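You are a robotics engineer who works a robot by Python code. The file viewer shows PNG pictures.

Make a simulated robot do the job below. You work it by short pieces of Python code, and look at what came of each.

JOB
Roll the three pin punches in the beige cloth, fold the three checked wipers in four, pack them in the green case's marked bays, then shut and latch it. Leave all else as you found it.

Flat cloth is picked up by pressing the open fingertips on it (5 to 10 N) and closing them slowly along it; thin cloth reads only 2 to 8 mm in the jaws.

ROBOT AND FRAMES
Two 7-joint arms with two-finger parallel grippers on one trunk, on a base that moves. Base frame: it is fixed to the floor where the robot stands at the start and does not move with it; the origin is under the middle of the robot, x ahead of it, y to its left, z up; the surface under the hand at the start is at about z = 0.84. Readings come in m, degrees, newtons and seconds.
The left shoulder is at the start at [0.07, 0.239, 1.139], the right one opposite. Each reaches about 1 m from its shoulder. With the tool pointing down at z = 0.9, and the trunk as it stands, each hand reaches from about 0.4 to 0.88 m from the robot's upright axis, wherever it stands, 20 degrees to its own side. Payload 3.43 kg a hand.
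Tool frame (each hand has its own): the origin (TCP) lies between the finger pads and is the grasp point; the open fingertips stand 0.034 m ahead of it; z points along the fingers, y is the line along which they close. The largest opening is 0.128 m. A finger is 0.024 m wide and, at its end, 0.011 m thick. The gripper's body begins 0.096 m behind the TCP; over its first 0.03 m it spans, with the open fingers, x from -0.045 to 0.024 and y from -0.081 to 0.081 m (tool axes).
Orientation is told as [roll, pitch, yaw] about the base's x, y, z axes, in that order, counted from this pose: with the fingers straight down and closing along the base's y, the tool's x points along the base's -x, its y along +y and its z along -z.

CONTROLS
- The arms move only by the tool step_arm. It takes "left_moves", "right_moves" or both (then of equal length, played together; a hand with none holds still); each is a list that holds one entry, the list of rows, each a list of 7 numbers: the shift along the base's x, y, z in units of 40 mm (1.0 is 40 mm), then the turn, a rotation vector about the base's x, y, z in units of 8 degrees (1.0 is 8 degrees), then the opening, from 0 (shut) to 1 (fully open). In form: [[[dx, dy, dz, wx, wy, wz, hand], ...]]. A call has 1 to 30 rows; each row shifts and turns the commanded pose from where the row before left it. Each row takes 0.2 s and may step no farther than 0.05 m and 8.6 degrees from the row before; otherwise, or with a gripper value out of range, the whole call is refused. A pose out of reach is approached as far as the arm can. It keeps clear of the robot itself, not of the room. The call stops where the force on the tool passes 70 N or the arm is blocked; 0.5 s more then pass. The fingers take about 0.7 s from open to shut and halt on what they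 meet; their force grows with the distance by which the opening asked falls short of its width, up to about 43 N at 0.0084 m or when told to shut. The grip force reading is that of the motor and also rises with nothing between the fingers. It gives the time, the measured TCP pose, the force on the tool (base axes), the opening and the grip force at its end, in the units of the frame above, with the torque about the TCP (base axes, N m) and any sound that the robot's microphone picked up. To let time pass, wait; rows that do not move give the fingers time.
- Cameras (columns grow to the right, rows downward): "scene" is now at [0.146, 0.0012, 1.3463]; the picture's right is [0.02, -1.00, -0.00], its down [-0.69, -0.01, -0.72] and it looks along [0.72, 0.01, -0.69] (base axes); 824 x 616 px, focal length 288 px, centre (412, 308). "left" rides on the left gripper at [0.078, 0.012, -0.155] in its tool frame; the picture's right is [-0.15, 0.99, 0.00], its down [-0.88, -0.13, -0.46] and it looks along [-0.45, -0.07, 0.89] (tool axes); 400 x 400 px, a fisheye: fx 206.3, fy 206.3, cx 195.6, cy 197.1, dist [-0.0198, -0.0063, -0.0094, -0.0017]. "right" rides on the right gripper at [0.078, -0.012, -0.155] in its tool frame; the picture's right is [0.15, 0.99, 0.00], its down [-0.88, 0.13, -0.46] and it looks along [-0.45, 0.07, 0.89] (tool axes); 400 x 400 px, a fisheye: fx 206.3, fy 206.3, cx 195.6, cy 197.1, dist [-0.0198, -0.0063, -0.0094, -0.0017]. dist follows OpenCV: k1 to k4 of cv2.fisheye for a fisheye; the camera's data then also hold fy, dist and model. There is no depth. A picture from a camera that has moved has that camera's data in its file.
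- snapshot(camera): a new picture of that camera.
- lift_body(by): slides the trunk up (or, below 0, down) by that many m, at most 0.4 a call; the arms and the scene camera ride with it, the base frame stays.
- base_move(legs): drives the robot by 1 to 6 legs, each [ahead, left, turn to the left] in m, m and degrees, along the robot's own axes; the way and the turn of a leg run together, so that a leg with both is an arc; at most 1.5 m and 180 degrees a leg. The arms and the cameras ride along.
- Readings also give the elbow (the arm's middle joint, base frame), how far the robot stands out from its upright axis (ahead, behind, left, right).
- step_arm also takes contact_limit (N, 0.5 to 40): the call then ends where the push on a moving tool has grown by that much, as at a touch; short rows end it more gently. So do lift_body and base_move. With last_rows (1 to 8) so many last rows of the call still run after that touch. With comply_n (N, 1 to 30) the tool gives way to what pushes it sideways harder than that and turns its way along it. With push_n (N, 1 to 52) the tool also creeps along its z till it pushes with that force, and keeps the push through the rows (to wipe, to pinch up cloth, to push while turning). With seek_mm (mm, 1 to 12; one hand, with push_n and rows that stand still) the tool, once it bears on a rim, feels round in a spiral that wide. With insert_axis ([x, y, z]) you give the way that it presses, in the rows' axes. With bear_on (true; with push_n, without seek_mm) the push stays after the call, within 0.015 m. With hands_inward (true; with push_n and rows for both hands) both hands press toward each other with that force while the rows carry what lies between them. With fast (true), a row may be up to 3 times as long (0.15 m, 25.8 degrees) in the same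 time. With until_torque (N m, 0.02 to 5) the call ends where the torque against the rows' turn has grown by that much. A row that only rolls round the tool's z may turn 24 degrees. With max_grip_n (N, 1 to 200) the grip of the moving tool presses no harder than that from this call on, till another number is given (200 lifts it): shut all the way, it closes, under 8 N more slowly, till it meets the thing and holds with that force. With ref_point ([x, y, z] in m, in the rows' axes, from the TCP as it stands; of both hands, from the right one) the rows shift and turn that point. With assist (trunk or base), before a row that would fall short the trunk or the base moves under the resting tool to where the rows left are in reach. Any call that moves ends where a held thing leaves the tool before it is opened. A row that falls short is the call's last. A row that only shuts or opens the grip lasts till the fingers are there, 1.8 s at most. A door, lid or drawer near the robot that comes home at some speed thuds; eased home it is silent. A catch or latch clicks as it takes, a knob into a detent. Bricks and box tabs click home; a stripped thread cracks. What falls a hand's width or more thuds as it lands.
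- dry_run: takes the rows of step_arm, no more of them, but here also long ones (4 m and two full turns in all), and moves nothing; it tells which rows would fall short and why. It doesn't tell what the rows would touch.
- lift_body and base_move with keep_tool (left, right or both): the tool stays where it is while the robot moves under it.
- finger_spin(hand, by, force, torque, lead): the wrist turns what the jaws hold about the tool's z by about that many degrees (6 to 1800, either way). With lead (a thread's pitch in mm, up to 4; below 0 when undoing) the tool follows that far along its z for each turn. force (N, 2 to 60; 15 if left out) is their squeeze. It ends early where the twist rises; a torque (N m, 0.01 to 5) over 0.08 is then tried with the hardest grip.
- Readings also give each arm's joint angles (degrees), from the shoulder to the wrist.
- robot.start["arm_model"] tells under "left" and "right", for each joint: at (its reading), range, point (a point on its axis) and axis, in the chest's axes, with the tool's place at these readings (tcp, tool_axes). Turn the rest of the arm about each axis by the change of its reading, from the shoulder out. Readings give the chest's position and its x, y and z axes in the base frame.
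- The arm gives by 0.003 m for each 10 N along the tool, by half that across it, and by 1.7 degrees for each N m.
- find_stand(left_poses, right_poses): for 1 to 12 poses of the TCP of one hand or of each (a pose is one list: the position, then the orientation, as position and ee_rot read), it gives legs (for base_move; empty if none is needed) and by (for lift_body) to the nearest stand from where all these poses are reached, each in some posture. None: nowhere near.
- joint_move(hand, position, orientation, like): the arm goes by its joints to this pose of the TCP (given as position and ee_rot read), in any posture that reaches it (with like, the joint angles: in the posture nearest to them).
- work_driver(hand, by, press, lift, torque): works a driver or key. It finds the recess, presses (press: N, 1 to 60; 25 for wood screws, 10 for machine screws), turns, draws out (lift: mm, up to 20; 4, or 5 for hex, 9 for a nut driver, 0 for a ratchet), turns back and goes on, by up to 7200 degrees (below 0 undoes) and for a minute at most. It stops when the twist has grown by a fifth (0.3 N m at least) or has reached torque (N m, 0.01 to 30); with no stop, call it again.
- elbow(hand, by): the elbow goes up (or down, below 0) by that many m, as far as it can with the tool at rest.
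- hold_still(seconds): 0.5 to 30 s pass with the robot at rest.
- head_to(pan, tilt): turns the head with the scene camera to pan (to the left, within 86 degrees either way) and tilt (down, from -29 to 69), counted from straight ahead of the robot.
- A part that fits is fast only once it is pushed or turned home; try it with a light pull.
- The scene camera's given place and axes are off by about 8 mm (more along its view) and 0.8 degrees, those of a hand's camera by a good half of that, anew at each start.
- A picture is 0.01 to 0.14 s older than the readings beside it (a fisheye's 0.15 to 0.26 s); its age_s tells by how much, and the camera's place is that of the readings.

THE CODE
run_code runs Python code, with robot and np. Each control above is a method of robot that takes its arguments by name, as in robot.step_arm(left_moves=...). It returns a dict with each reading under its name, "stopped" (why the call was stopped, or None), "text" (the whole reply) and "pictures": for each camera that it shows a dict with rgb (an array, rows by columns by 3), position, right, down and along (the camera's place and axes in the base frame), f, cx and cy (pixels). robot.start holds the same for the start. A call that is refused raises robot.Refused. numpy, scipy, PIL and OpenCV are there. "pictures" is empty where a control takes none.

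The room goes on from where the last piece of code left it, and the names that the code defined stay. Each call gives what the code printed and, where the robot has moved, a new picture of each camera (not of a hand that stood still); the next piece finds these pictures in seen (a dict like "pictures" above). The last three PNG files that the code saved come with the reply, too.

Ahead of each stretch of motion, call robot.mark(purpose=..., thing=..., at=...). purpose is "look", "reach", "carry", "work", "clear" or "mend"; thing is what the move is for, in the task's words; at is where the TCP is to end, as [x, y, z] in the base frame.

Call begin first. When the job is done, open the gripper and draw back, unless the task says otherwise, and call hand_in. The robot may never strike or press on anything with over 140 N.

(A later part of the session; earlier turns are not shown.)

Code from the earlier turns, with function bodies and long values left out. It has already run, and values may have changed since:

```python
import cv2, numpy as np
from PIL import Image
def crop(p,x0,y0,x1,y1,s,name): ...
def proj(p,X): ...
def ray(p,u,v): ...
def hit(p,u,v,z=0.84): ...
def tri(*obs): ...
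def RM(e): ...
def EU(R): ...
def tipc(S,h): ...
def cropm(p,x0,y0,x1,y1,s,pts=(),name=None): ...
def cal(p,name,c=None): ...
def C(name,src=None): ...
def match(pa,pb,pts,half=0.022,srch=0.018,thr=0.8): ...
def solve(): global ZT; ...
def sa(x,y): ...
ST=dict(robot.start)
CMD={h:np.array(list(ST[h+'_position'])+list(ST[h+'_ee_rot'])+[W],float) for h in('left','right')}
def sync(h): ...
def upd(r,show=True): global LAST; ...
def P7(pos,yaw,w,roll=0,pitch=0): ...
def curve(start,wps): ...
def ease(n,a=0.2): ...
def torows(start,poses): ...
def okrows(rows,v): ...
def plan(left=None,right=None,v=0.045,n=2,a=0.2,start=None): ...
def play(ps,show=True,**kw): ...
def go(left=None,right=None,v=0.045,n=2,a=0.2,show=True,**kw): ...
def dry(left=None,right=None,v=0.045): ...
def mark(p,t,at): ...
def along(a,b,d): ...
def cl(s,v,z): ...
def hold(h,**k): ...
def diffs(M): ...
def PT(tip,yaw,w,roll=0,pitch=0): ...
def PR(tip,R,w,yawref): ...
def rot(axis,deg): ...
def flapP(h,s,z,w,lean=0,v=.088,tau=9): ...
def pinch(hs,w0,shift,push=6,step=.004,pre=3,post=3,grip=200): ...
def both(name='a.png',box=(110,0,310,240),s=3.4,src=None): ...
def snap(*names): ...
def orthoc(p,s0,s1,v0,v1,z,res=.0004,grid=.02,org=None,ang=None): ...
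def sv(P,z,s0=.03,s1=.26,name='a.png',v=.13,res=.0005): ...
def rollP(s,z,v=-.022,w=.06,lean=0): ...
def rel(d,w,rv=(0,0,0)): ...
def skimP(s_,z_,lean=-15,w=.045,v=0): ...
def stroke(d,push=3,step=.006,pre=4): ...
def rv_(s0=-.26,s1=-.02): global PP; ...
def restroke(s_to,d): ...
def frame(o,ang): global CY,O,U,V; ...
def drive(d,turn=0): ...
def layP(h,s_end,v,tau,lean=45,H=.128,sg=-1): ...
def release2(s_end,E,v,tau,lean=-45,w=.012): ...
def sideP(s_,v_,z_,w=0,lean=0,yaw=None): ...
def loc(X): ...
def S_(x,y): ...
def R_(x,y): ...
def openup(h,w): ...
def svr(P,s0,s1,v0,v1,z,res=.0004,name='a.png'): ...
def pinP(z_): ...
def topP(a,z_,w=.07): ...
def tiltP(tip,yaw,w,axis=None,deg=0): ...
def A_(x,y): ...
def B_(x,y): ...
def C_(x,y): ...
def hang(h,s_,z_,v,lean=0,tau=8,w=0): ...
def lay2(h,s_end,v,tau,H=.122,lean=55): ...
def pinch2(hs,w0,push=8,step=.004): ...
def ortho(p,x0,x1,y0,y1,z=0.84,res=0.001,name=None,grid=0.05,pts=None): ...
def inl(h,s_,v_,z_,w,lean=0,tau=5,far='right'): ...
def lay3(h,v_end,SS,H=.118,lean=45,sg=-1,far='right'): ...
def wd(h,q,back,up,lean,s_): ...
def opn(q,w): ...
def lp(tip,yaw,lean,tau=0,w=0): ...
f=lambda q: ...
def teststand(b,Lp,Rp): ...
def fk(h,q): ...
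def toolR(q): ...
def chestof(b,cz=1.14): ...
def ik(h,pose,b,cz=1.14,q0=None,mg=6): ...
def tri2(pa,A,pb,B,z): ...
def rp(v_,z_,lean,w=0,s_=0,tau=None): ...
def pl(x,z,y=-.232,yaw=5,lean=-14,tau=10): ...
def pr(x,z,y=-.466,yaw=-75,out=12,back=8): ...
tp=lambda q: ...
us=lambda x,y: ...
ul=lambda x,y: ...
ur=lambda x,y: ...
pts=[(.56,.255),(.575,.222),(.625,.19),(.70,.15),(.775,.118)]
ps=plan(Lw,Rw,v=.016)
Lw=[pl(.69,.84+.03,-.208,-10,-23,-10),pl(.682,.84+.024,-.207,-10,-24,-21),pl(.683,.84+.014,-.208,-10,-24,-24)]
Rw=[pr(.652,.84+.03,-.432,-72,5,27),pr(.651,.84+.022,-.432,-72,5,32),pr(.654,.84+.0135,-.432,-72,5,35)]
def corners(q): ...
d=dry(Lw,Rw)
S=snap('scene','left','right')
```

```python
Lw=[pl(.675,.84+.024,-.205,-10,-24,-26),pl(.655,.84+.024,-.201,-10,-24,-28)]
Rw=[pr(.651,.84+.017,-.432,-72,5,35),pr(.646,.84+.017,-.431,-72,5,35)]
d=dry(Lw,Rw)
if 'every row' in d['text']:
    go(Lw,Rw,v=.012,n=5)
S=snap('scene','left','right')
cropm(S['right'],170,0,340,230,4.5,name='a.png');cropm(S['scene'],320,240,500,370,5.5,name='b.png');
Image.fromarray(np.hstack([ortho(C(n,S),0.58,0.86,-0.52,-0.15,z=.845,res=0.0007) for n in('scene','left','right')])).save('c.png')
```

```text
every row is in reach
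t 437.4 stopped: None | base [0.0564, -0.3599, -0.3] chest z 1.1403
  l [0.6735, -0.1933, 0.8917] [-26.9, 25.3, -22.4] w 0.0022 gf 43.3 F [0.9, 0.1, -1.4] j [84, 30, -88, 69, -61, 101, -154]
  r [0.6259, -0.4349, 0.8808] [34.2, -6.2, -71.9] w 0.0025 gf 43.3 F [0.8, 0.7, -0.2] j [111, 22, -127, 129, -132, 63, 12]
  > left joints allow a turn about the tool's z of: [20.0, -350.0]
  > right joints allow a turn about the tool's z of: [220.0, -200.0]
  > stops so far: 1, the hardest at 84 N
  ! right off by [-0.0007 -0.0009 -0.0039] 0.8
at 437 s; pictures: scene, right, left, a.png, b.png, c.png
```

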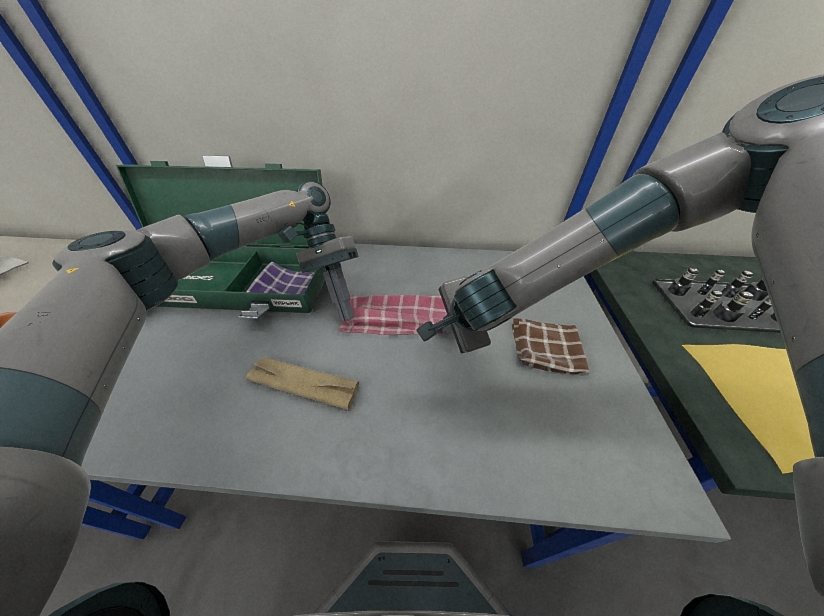

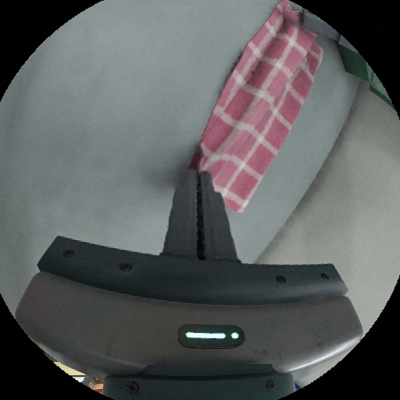

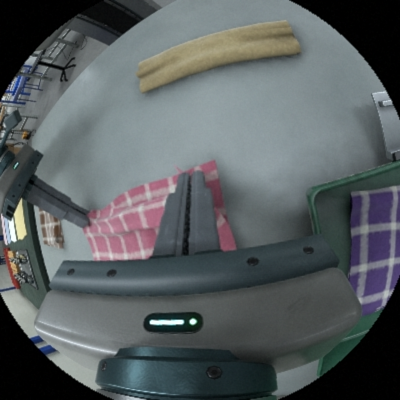

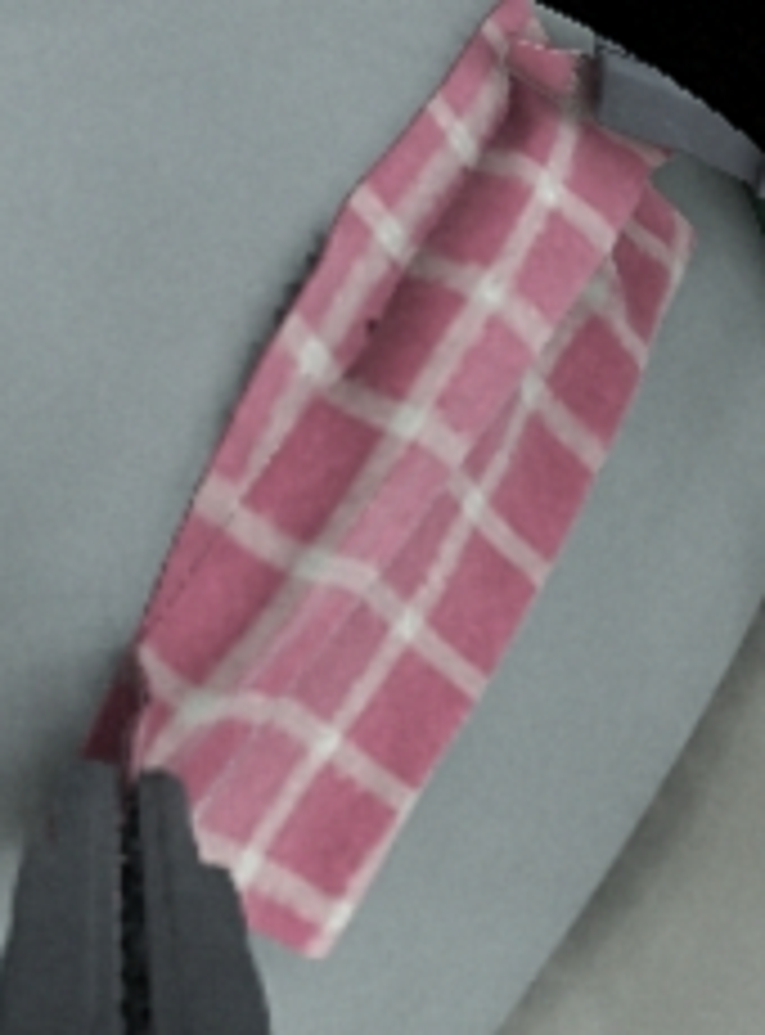

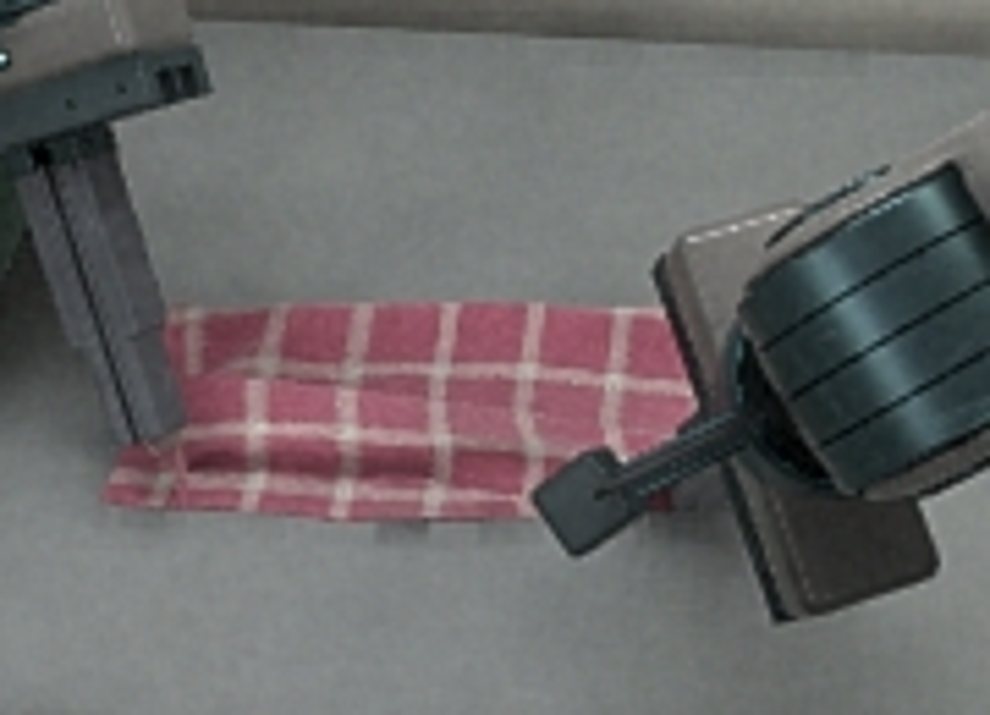

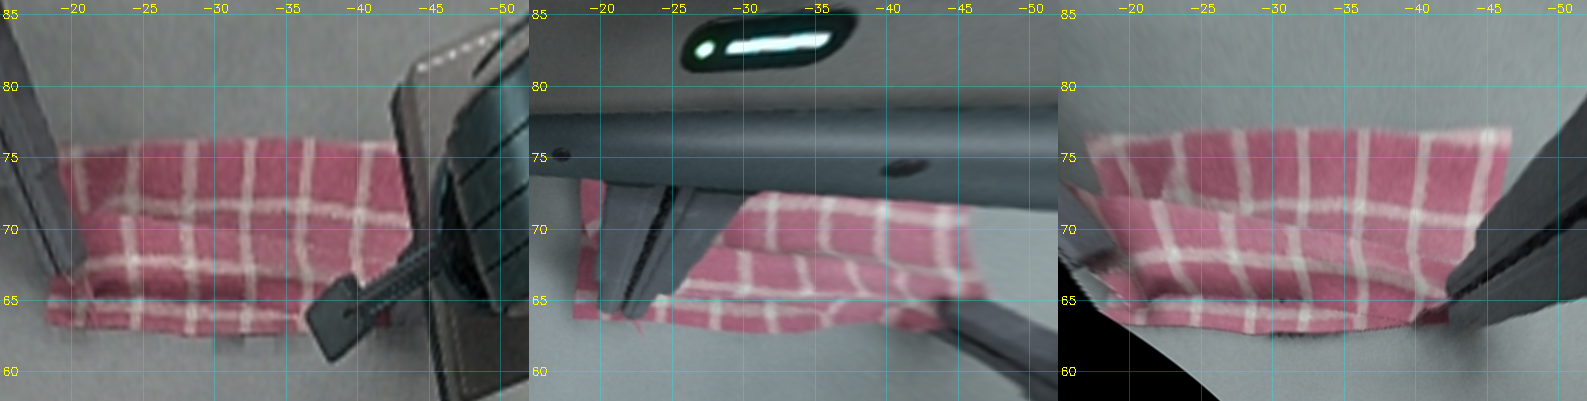

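```python
cs,cr,cl_=C('scene',S),C('right',S),C('left',S)
us=lambda x,y:(320+x/5.5-.5,240+y/5.5-.5);ur=lambda x,y:(170+x/4.5-.5,y/4.5-.5)
for nm,a,b in(('4 spine',(447,305),(542,575)),('4 A',(438,372),(470,502)),('4 B',(440,437),(408,420)),('4 near',(435,495),(315,360)),('4 edge',(433,517),(287,322)),
              ('3 spine',(363,305),(598,465)),('3 A',(355,372),(530,388)),('3 B',(347,432),(490,292)),('3 near',(343,488),(392,240)),
              ('5 spine',(538,305),(480,690)),('5 A',(528,378),(405,628)),('5 B',(532,450),(310,570)),
              ('6 spine',(625,312),(410,800)),('6 A',(612,385),(328,742))):
    X,e=tri((cs,*us(*a)),(cr,*ur(*b)));print(nm,np.round(X,3),np.round(e,4))
cropm(S['left'],70,140,250,270,6,name='a.png');
```

```text
4 spine [ 0.753 -0.324  0.853] [0.0003 0.0003]
4 A [ 0.719 -0.321  0.841] [0. 0.]
4 B [ 0.659 -0.324  0.86 ] [0.0005 0.0005]
4 near [ 0.64  -0.323  0.845] [0.0001 0.0001]
4 edge [ 0.623 -0.323  0.851] [0.0004 0.0004]
3 spine [ 0.75  -0.284  0.855] [0. 0.]
3 A [ 0.713 -0.283  0.846] [0.0003 0.0003]
3 B [ 0.661 -0.285  0.861] [0.0001 0.0001]
3 near [ 0.647 -0.283  0.84 ] [0.0002 0.0002]
5 spine [ 0.751 -0.366  0.855] [0.0008 0.0008]
5 A [ 0.705 -0.362  0.852] [0.0005 0.0005]
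5 B [ 0.656 -0.364  0.857] [0.0008 0.0008]
6 spine [ 0.748 -0.406  0.854] [0.0016 0.0016]
6 A [ 0.703 -0.399  0.85 ] [0.0004 0.0004]
at 437 s; pictures: a.png
```

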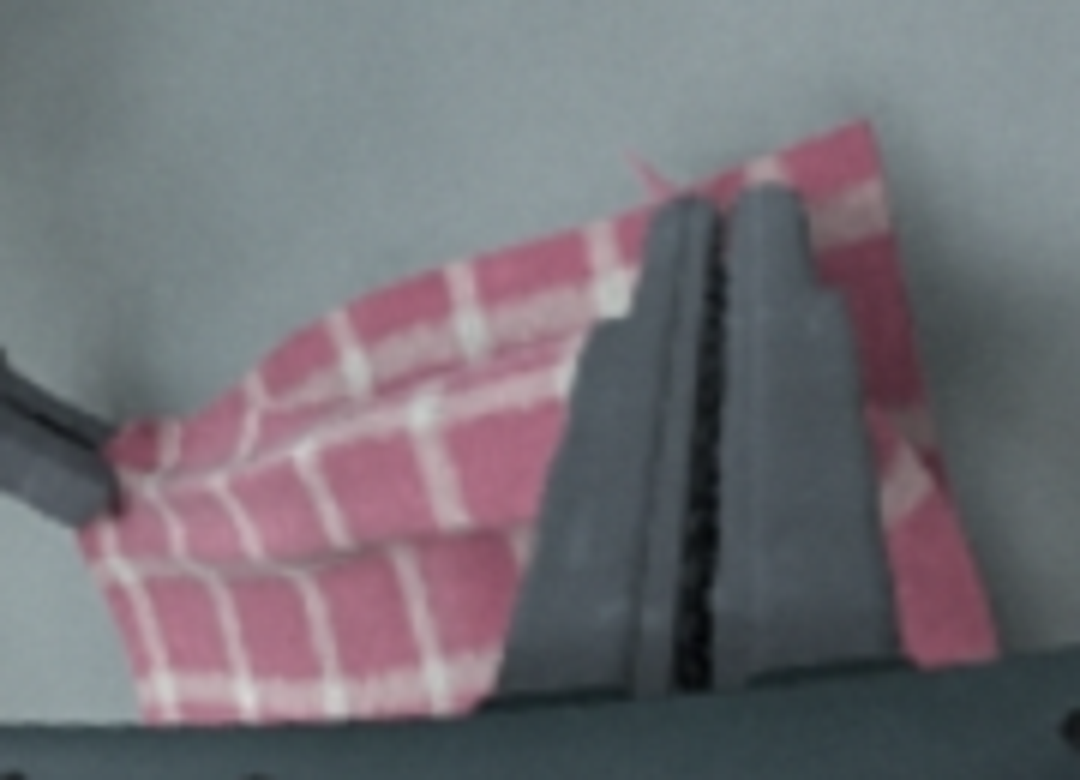

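```python
Lw=[pl(.648,.84+.037,-.202,-10,-24,-30)];Rw=[pr(.638,.84+.032,-.429,-72,5,38)]
go(Lw,Rw,n=3,a=0,show=False)
qL=CMD['left'].copy();qL[6]=.03;qR=CMD['right'].copy();qR[6]=.024
go([qL],[qR],n=4,a=0,show=False)
def ww(q,w): q=q.copy();q[6]=w;return q
Lw=[ww(pl(.655,.84+.062,-.18,-8,-22,-24),.04),ww(pl(.635,.84+.115,-.185,-2,-8,-4),.06)]
Rw=[ww(pr(.62,.84+.056,-.445,-74,6,32),.035),ww(pr(.66,.84+.115,-.475,-110,5,5),.06)]
d=dry(Lw,Rw)
if 'every row' in d['text']: go(Lw,Rw)
S=snap('scene','left','right')
both('a.png',(60,40,360,300),2.2,S);cropm(S['scene'],320,250,490,360,6,name='b.png');
Image.fromarray(np.hstack([ortho(C(n,S),0.56,0.82,-0.52,-0.15,z=.847,res=0.0007) for n in('scene','left','right')])).save('c.png')
```

```text
! right off by [-0.0002 -0.0001 -0.0038] 0.8
  ! right off by [-0.0008 -0.0006 -0.0034] 0.6
every row is in reach
t 447.0 stopped: None | base [0.0564, -0.3599, -0.3] chest z 1.1394
  l [0.6378, -0.1813, 0.9888] [-8.1, 4.0, -2.7] w 0.0605 gf 0.0 F [1.0, -0.5, -0.7] j [98, 41, -89, 103, -75, 90, -120]
  r [0.6561, -0.4784, 0.9854] [2.7, 6.7, -109.3] w 0.0594 gf 0.0 F [-0.5, 0.0, -0.5] j [121, 28, -121, 104, -68, 63, -5]
  > left joints allow a turn about the tool's z of: [50.0, -310.0]
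  > right joints allow a turn about the tool's z of: [190.0, -170.0]
  > stops so far: 1, the hardest at 84 N
  ! right off by [-0.0009 -0.0004 -0.0033] 0.6
at 447 s; pictures: scene, right, left, a.png, b.png, c.png
```

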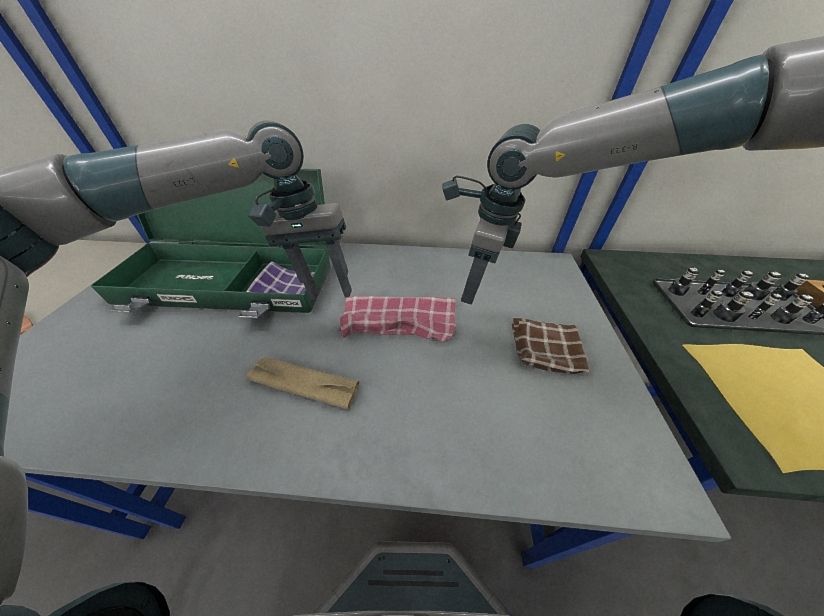

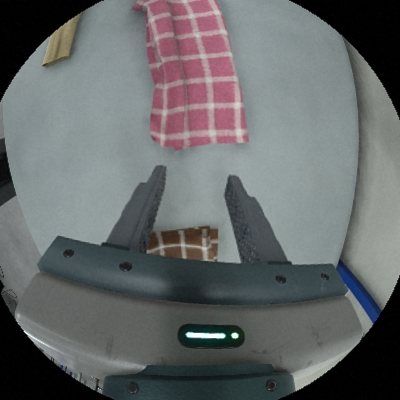

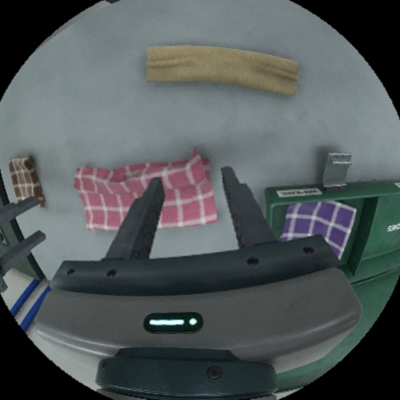

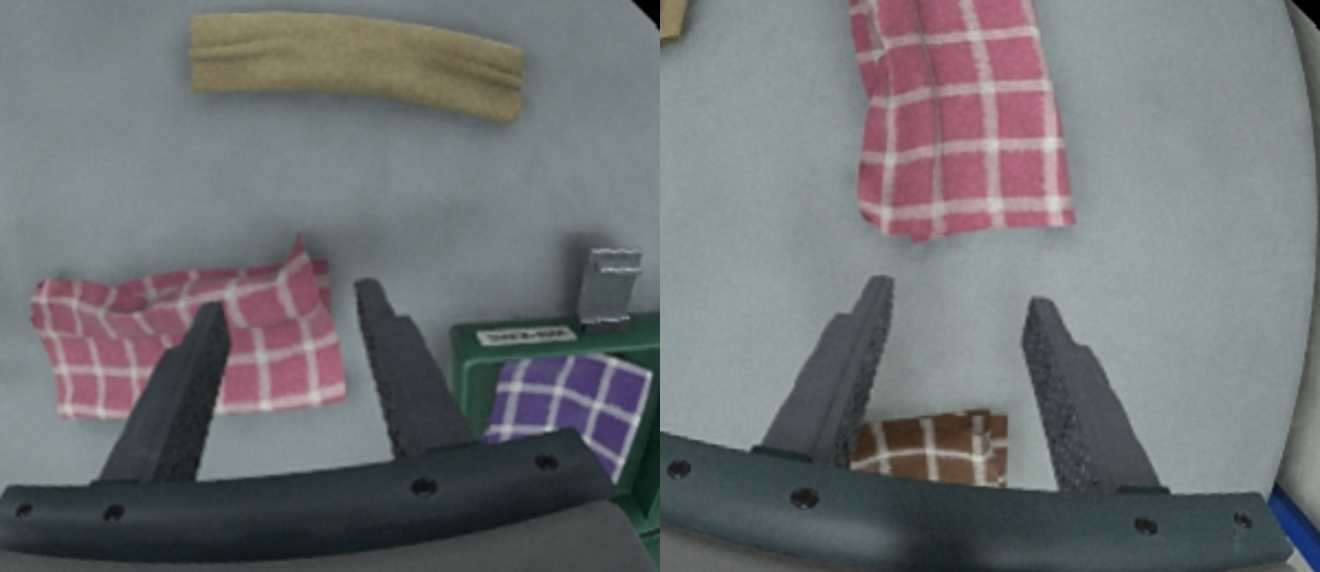

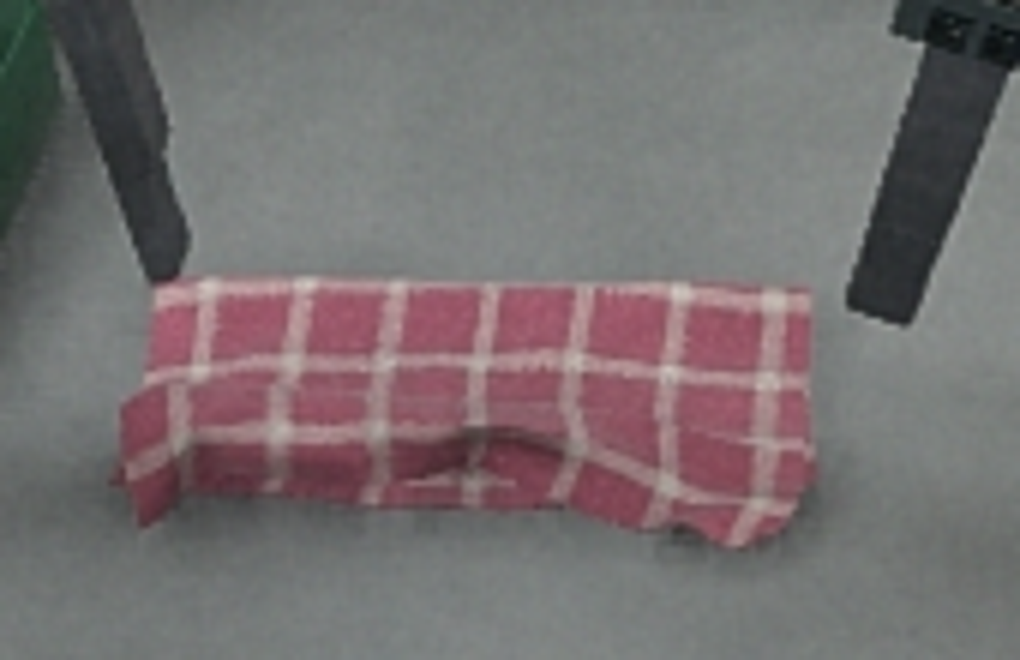

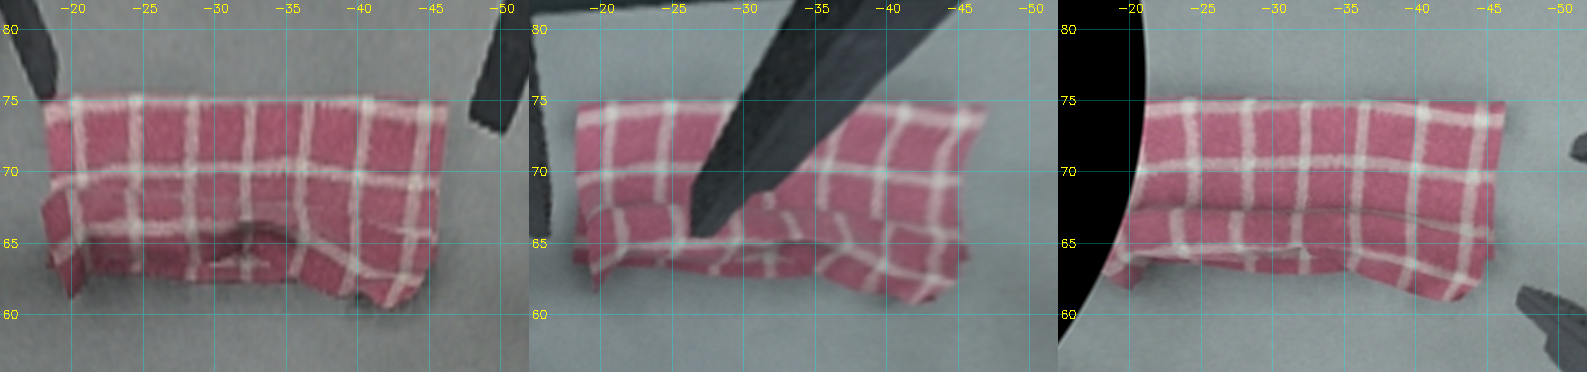

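```python
frame((0.652,-0.322),0);SS={'left':0,'right':.08};TI=9;w0=.06
L=[inl('left',-.018,.085,.945,w0,0,TI),inl('left',-.006,.015,.91,w0,0,TI),inl('left',0,0,.878,w0,0,TI),inl('left',0,0,.8468,w0,0,TI)]
R=[inl('right',.085,-.135,.95,w0,0,5),inl('right',.092,-.03,.915,w0,0,TI),inl('right',.08,0,.878,w0,0,TI),inl('right',.08,0,.8468,w0,0,TI)]
R[0][5]=-160
d=dry(L,R)
def up2(ve,sg,ln,H=.118): return {h:[inl(h,SS[h],-sg*.001,.895,0,0,TI),inl(h,SS[h],-sg*.02,.962,0,0,TI),inl(h,SS[h],(ve-sg*.165)*.6,.985,0,0,TI)]+lay3(h,ve,SS,H=H,lean=ln,sg=sg) for h in CMD}
b=ST['robot x, y, heading']
for ve,sg,ln in((-.04,1,42),(-.02,-1,45)):
    u=up2(ve,sg,ln);print(ve,sg)
    for h in u:
        for q in (u[h][3],u[h][-1])+((inl('left',.04,ve,.8545,0,-sg*ln,22),) if h=='left' else ()):
            e,x=ik(h,q,b,q0=[95,15,-95,85,-85,85,-100 if h=='left' else 50],mg=1);print('  ',h,round(e,1),np.round(x).astype(int))
```

```text
every row is in reach
-0.04 1
   left 0.0 [103  -5 -92  79 -85  88 -96]
   left 0.0 [  76   40  -85  111  -96   47 -108]
   left 0.0 [  72   39  -83  114 -119   47  -92]
   right 0.0 [100  24 -94  72 -74 100  48]
   right 10.6 [  87  -22 -109   26  -98  114   47]
-0.02 -1
   left 0.0 [ 103   41  -93  111  -87   89 -110]
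   left 0.0 [  96  -10 -115   78  -91  109  -99]
   left 0.0 [  98   -9 -119   83 -102  104  -99]
   right 12.5 [ 99 -22 -90  25 -77  99  48]
   right 0.0 [ 74  24 -76  72 -66  69  35]
at 447 s; pictures: scene
```

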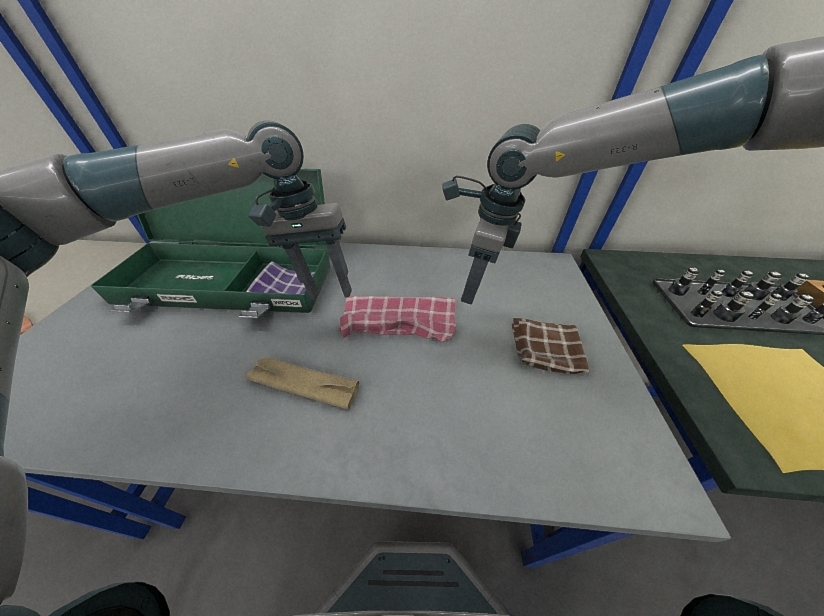

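```python
mark('mend','pink checked wiper: second fold',L[-1])
go(L,R,a=.3)
ve=-.06;u=up2(ve,-1,45)
d=dry(**{h:u[h]+[inl(h,SS[h],ve-.02,.841+.038,.014,45,TI)] for h in u})
S=snap('left','right','scene');both('a.png',(60,40,360,300),2.2,S)
```

```text
t 450.8 stopped: None | base [0.0564, -0.3599, -0.3] chest z 1.1397
  l [0.6471, -0.3224, 0.8808] [-0.1, -8.9, 0.0] w 0.0605 gf 0.0 F [-0.1, -0.8, 0.9] j [93, 22, -97, 105, -98, 82, -96]
  r [0.7366, -0.3218, 0.8775] [-0.4, -8.9, -179.6] w 0.0594 gf 0.0 F [-0.3, -1.1, 1.9] j [103, -3, -125, 57, -51, 75, 47]
  > left joints allow a turn about the tool's z of: [70.0, -280.0]
  > right joints allow a turn about the tool's z of: [130.0, -220.0]
  > stops so far: 1, the hardest at 84 N
every row is in reach
at 451 s; pictures: scene, right, left, a.png
```

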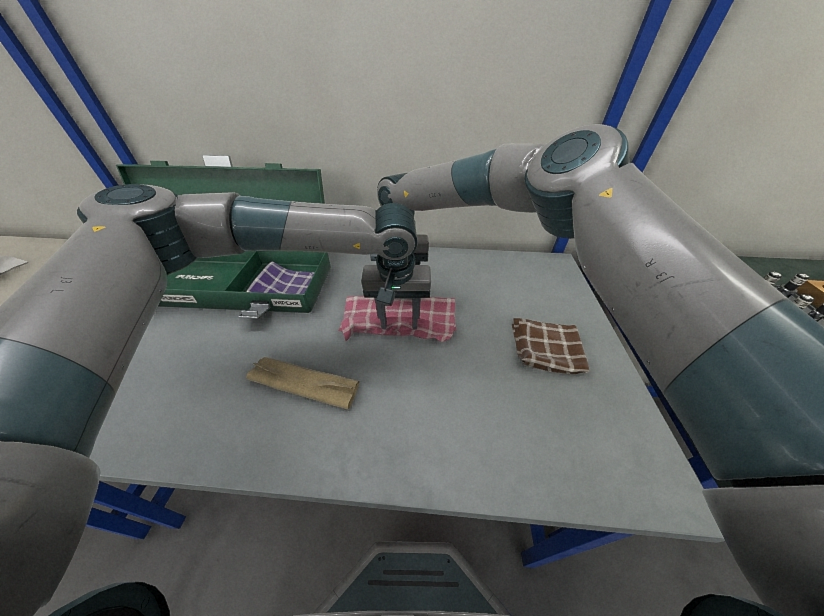

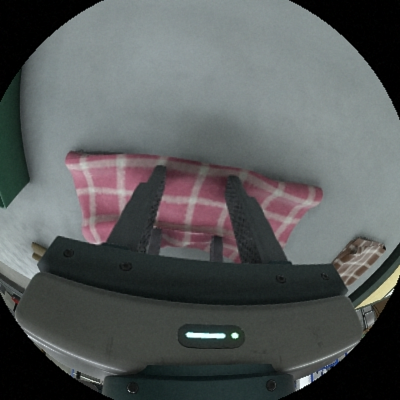

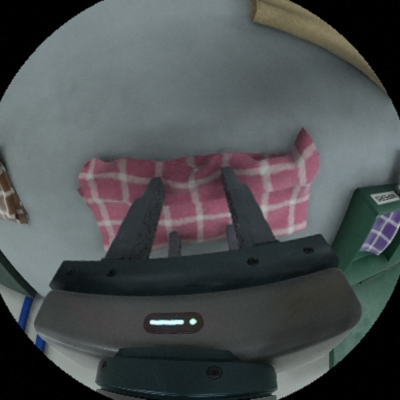

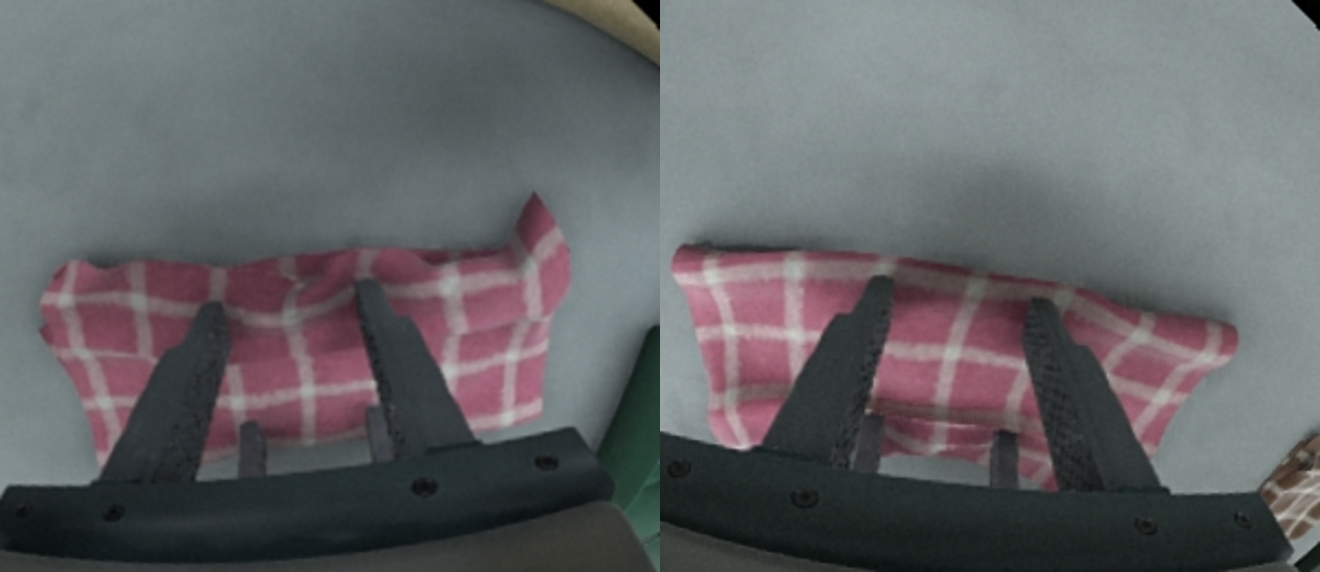

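```python
mark('mend','pink checked wiper: second fold',u['left'][3])
pinch2(['left','right'],w0,step=.005)
print(ST['left_grip_width'],ST['right_grip_width'])
S1=snap('left','right')
if min(ST['left_grip_width'],ST['right_grip_width'])>.0025:
    go(**{h:u[h][:4] for h in u},v=.03,a=.3)
S=snap('left','right','scene');both('a.png',(80,60,330,280),2.6,S);both('c.png',(80,60,330,280),2.6,S1);cropm(S['scene'],290,200,450,350,5.5,name='b.png');
```

```text
t 459.4 stopped: None | base [0.0564, -0.3599, -0.3] chest z 1.1397
  l [0.6484, -0.3226, 0.878] [-0.2, -9.5, 0.0] w 0.0047 gf 5.3 F [1.5, 0.1, 8.6] j [92, 22, -98, 105, -99, 82, -95]
  r [0.7356, -0.3216, 0.8775] [-0.1, -8.5, -179.9] w 0.0054 gf 6.4 F [-2.4, -1.8, 8.6] j [103, -3, -125, 58, -51, 74, 48]
  > left joints allow a turn about the tool's z of: [70.0, -280.0]
  > right joints allow a turn about the tool's z of: [130.0, -220.0]
  > stops so far: 1, the hardest at 84 N
0.0047 0.0054
t 462.0 stopped: None | base [0.0564, -0.3599, -0.3] chest z 1.1391
  l [0.6476, -0.2175, 1.0046] [0.0, -8.9, -0.1] w 0.0036 gf 42.7 F [6.5, -1.1, 0.6] j [103, 35, -91, 109, -87, 90, -106]
  r [0.7377, -0.2158, 1.0048] [-0.5, -9.9, -179.7] w 0.0032 gf 42.6 F [-8.1, -0.9, -0.5] j [105, -21, -119, 25, -47, 96, 42]
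  > left joints allow a turn about the tool's z of: [60.0, -280.0]
  > right joints allow a turn about the tool's z of: [130.0, -210.0]
  > stops so far: 1, the hardest at 84 N
  ! left off by [ 0.0009 -0.0005 -0.004 ] 0.1
  ! right off by [ 0.0004  0.0012 -0.0038] 1.0
at 462 s; pictures: scene, right, left, a.png, c.png, b.png
```

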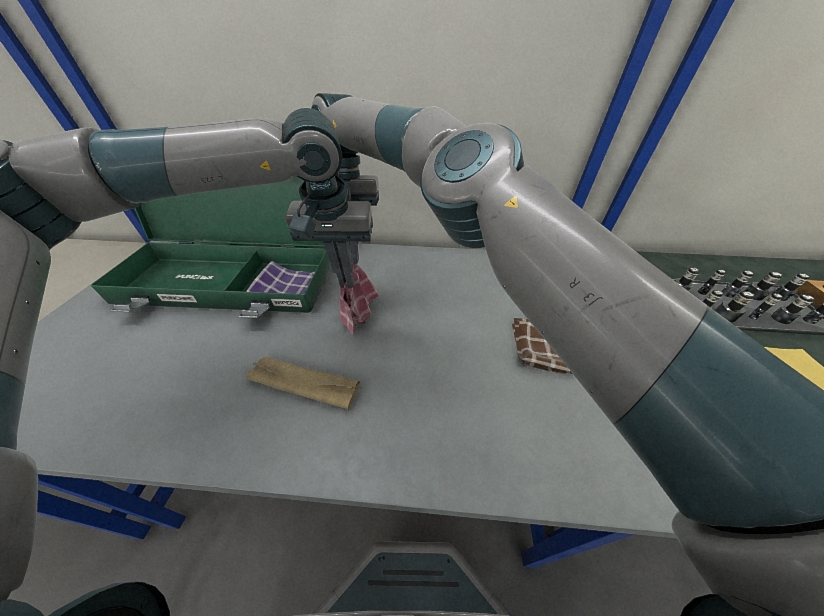

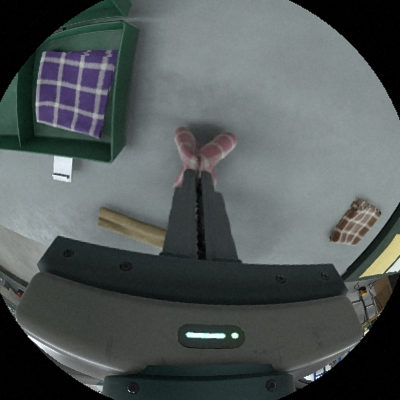

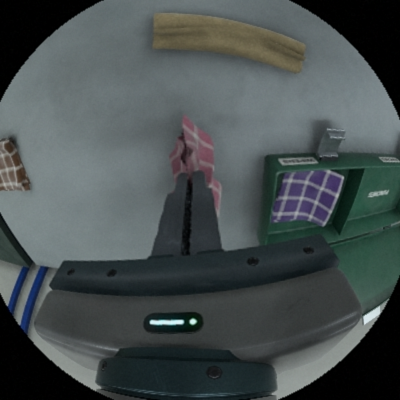

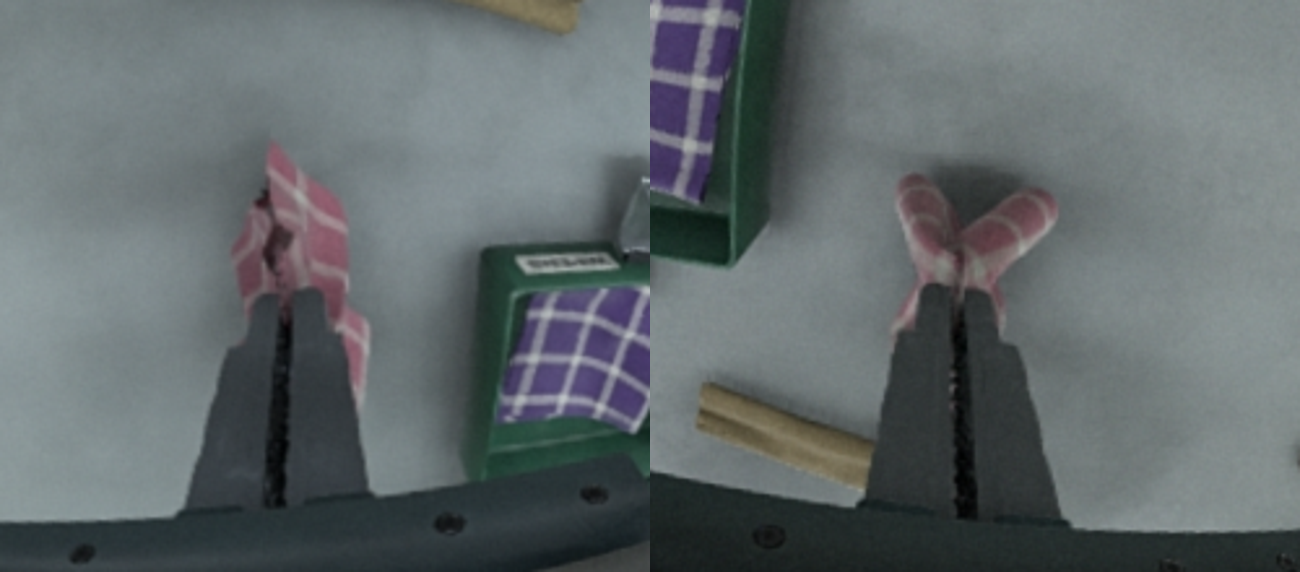

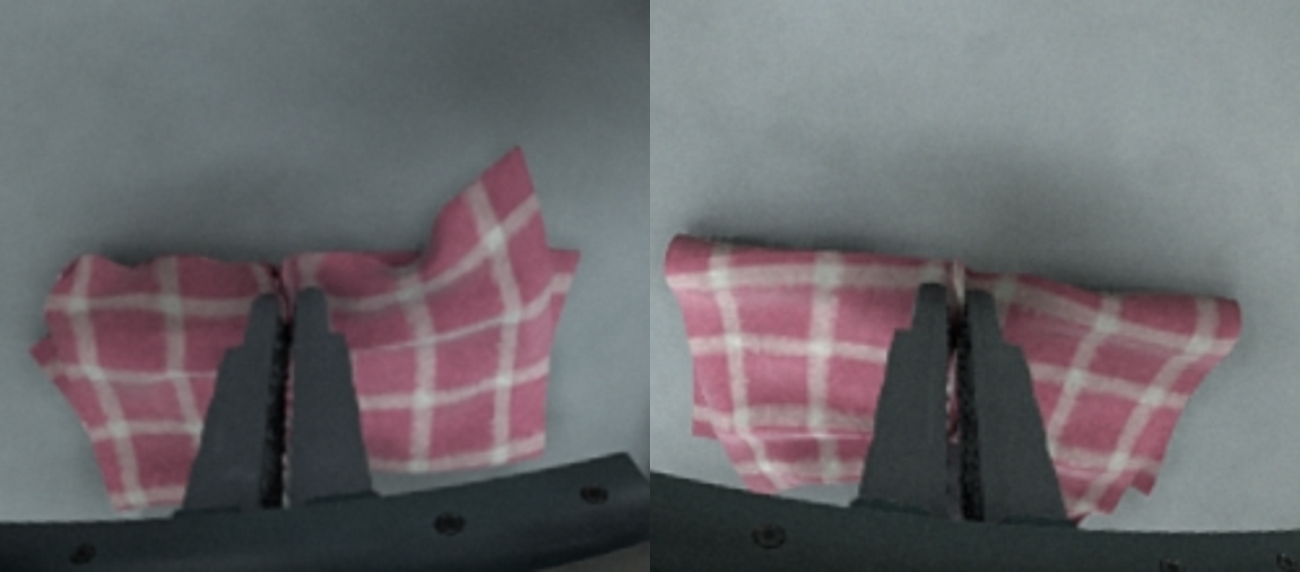

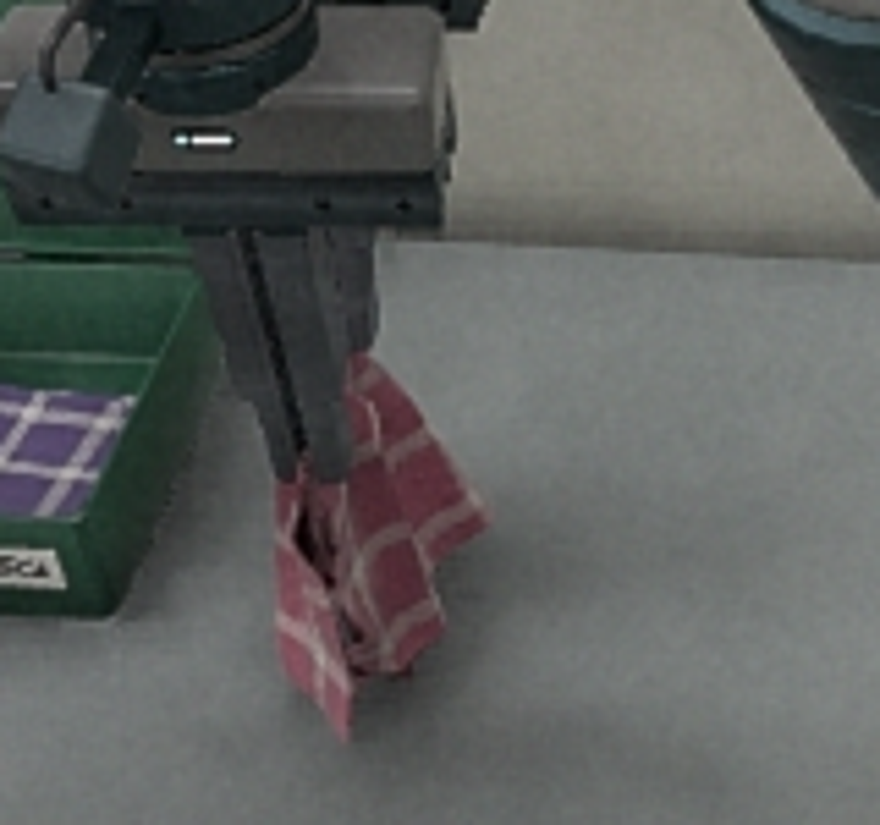

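```python
SS={'left':0.0015,'right':.0785}
prof=[(.155,.134,14),(.135,.126,28),(.10,.094,34),(.055,.055,39),(.02,.025,43),(0,.0138,45)]
u={h:[inl(h,SS[h],ve+a,.841+z_,0,l_,TI) for a,z_,l_ in prof] for h in CMD}
d=dry(**u)
mark('mend','pink checked wiper: second fold',u['left'][-1])
if 'every row' in d['text']: go(**{h:u[h][:2] for h in u},v=.022)
S=snap('left','right','scene');both('a.png',(80,60,330,280),2.6,S);cropm(S['scene'],290,200,450,350,5.5,name='b.png');
```

```text
every row is in reach
t 465.1 stopped: None | base [0.0564, -0.3599, -0.3] chest z 1.1407
  l [0.6484, -0.2633, 0.9924] [28.1, -7.4, -4.1] w 0.0032 gf 42.7 F [2.0, -2.5, 0.7] j [111, 13, -108, 100, -85, 100, -101]
  r [0.736, -0.2629, 0.9938] [-28.4, -8.4, -175.3] w 0.0032 gf 43.0 F [-4.4, -0.2, -2.9] j [105, 6, -111, 62, -41, 67, 41]
  > left joints allow a turn about the tool's z of: [70.0, -280.0]
  > right joints allow a turn about the tool's z of: [150.0, -220.0]
  > stops so far: 1, the hardest at 84 N
  ! left off by [ 0.0002 -0.0005 -0.0043] 0.6
at 465 s; pictures: scene, right, left, a.png, b.png
```

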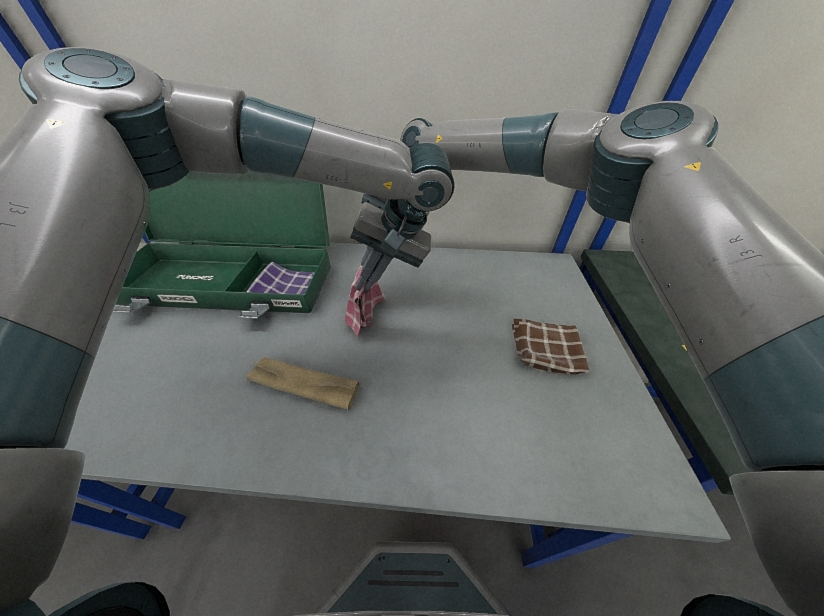

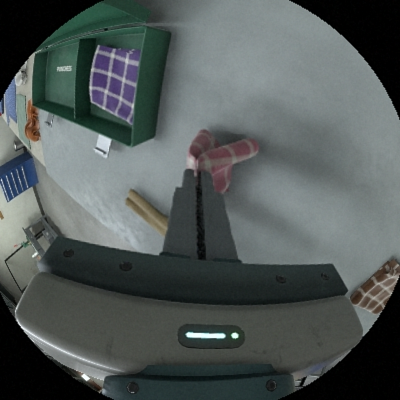

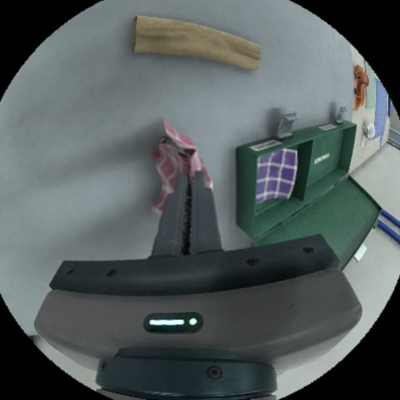

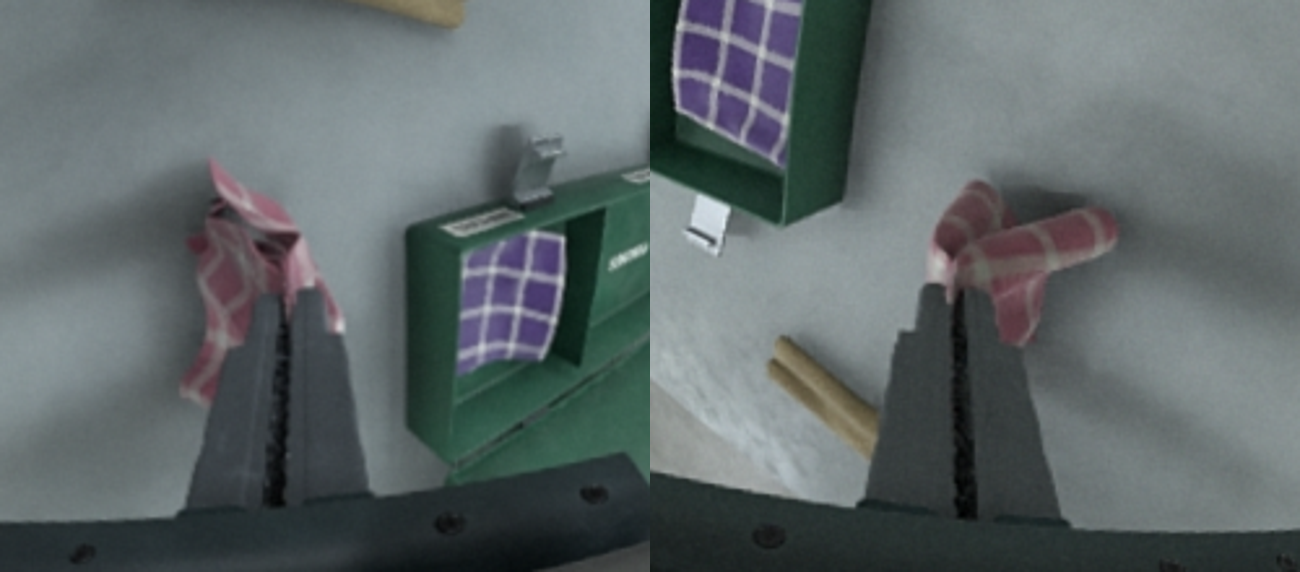

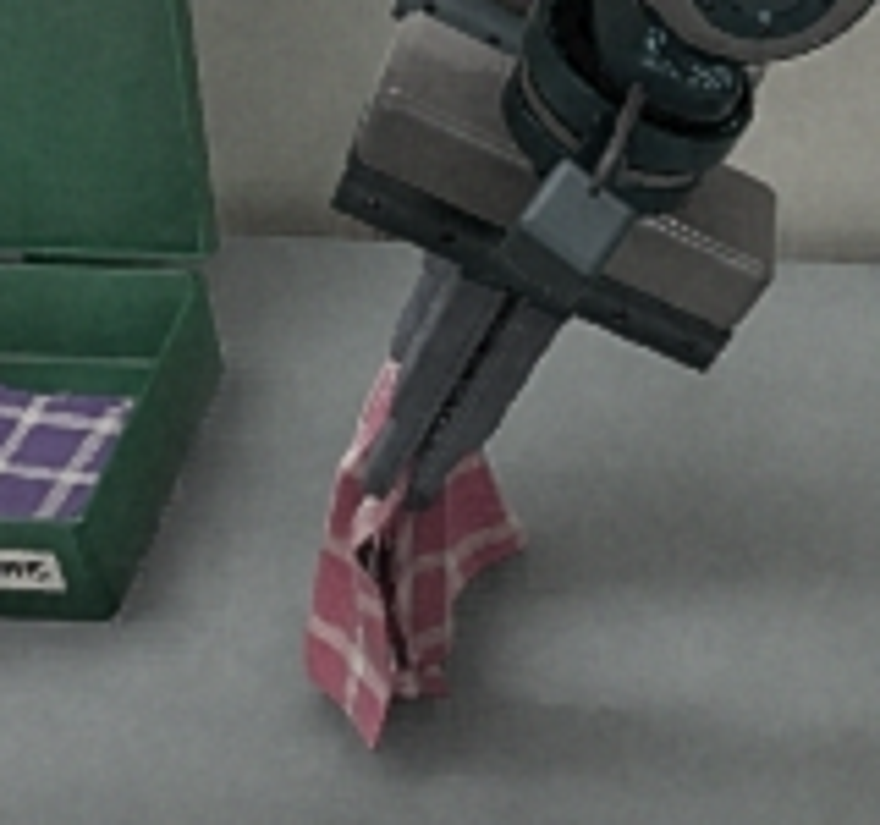

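```python
cs,cr,cl_=C('scene',S),C('right',S),C('left',S)
us=lambda x,y:(290+x/5.5-.5,200+y/5.5-.5);ur=lambda x,y:(80+(x-650)/2.6-.5,60+y/2.6-.5);ul=lambda x,y:(80+x/2.6-.5,60+y/2.6-.5)
print(tri((cs,*us(522,545)),(cr,*ur(1112,228)),(cl_,*ul(190,395))))
print(tri((cs,*us(375,750)),(cl_,*ul(212,160))))
print(tri((cs,*us(447,695)),(cl_,*ul(190,240))))
print(tp(CMD['left']),tp(CMD['right']))
```

```text
(array([ 0.74563516, -0.27976712,  0.8498949 ]), [0.002948304881211015, 0.002179316769893433, 0.002919959956706742])
(array([ 0.60855455, -0.23233412,  0.85780919]), [0.0002414430420686283, 0.0002414430420684905])
(array([ 0.65331826, -0.253193  ,  0.84272979]), [0.0021419220312037923, 0.002141922031203734])
[ 0.6535 -0.247   0.967 ] [ 0.7305 -0.247   0.967 ]
at 465 s; pictures: none, as the robot has not moved
```

```python
ve=-.088
prof=[(.14,.110,31),(.105,.103,34),(.075,.078,37),(.042,.046,40),(.016,.024,42),(0,.0138,43)]
u={h:[inl(h,SS[h],ve+a,.841+z_,0,l_,TI) for a,z_,l_ in prof] for h in CMD}
d=dry(**u)
e,x=ik('left',inl('left',.035,ve,.8545,0,43,22),ST['robot x, y, heading'],q0=ST['left_joint angles'],mg=0);print(e,np.round(x))
if 'every row' in d['text']: go(**{h:u[h][:3] for h in u},v=.016,a=.1)
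S=snap('left','right','scene');both('a.png',(80,60,330,280),2.6,S);cropm(S['scene'],310,220,470,370,5.5,name='b.png');
```

```text
every row is in reach
0.0001837390340515957 [  99.  -18. -120.   73.  -97.  102. -100.]
t 468.6 stopped: None | base [0.0564, -0.3599, -0.3] chest z 1.1391
  l [0.648, -0.3559, 0.9415] [37.2, -6.8, -5.2] w 0.0032 gf 43.6 F [1.5, -1.5, 1.8] j [107, -5, -115, 85, -83, 102, -100]
  r [0.7358, -0.3564, 0.9419] [-37.7, -7.3, -174.2] w 0.0032 gf 43.5 F [-5.4, -0.2, -3.6] j [99, 21, -108, 73, -41, 60, 32]
  > left joints allow a turn about the tool's z of: [70.0, -280.0]
  > right joints allow a turn about the tool's z of: [170.0, -210.0]
  > stops so far: 1, the hardest at 84 N
  ! left off by [-0.0002 -0.0007 -0.0043] 0.5
  ! right off by [-0.     -0.0012 -0.0039] 0.5
at 469 s; pictures: scene, right, left, a.png, b.png
```

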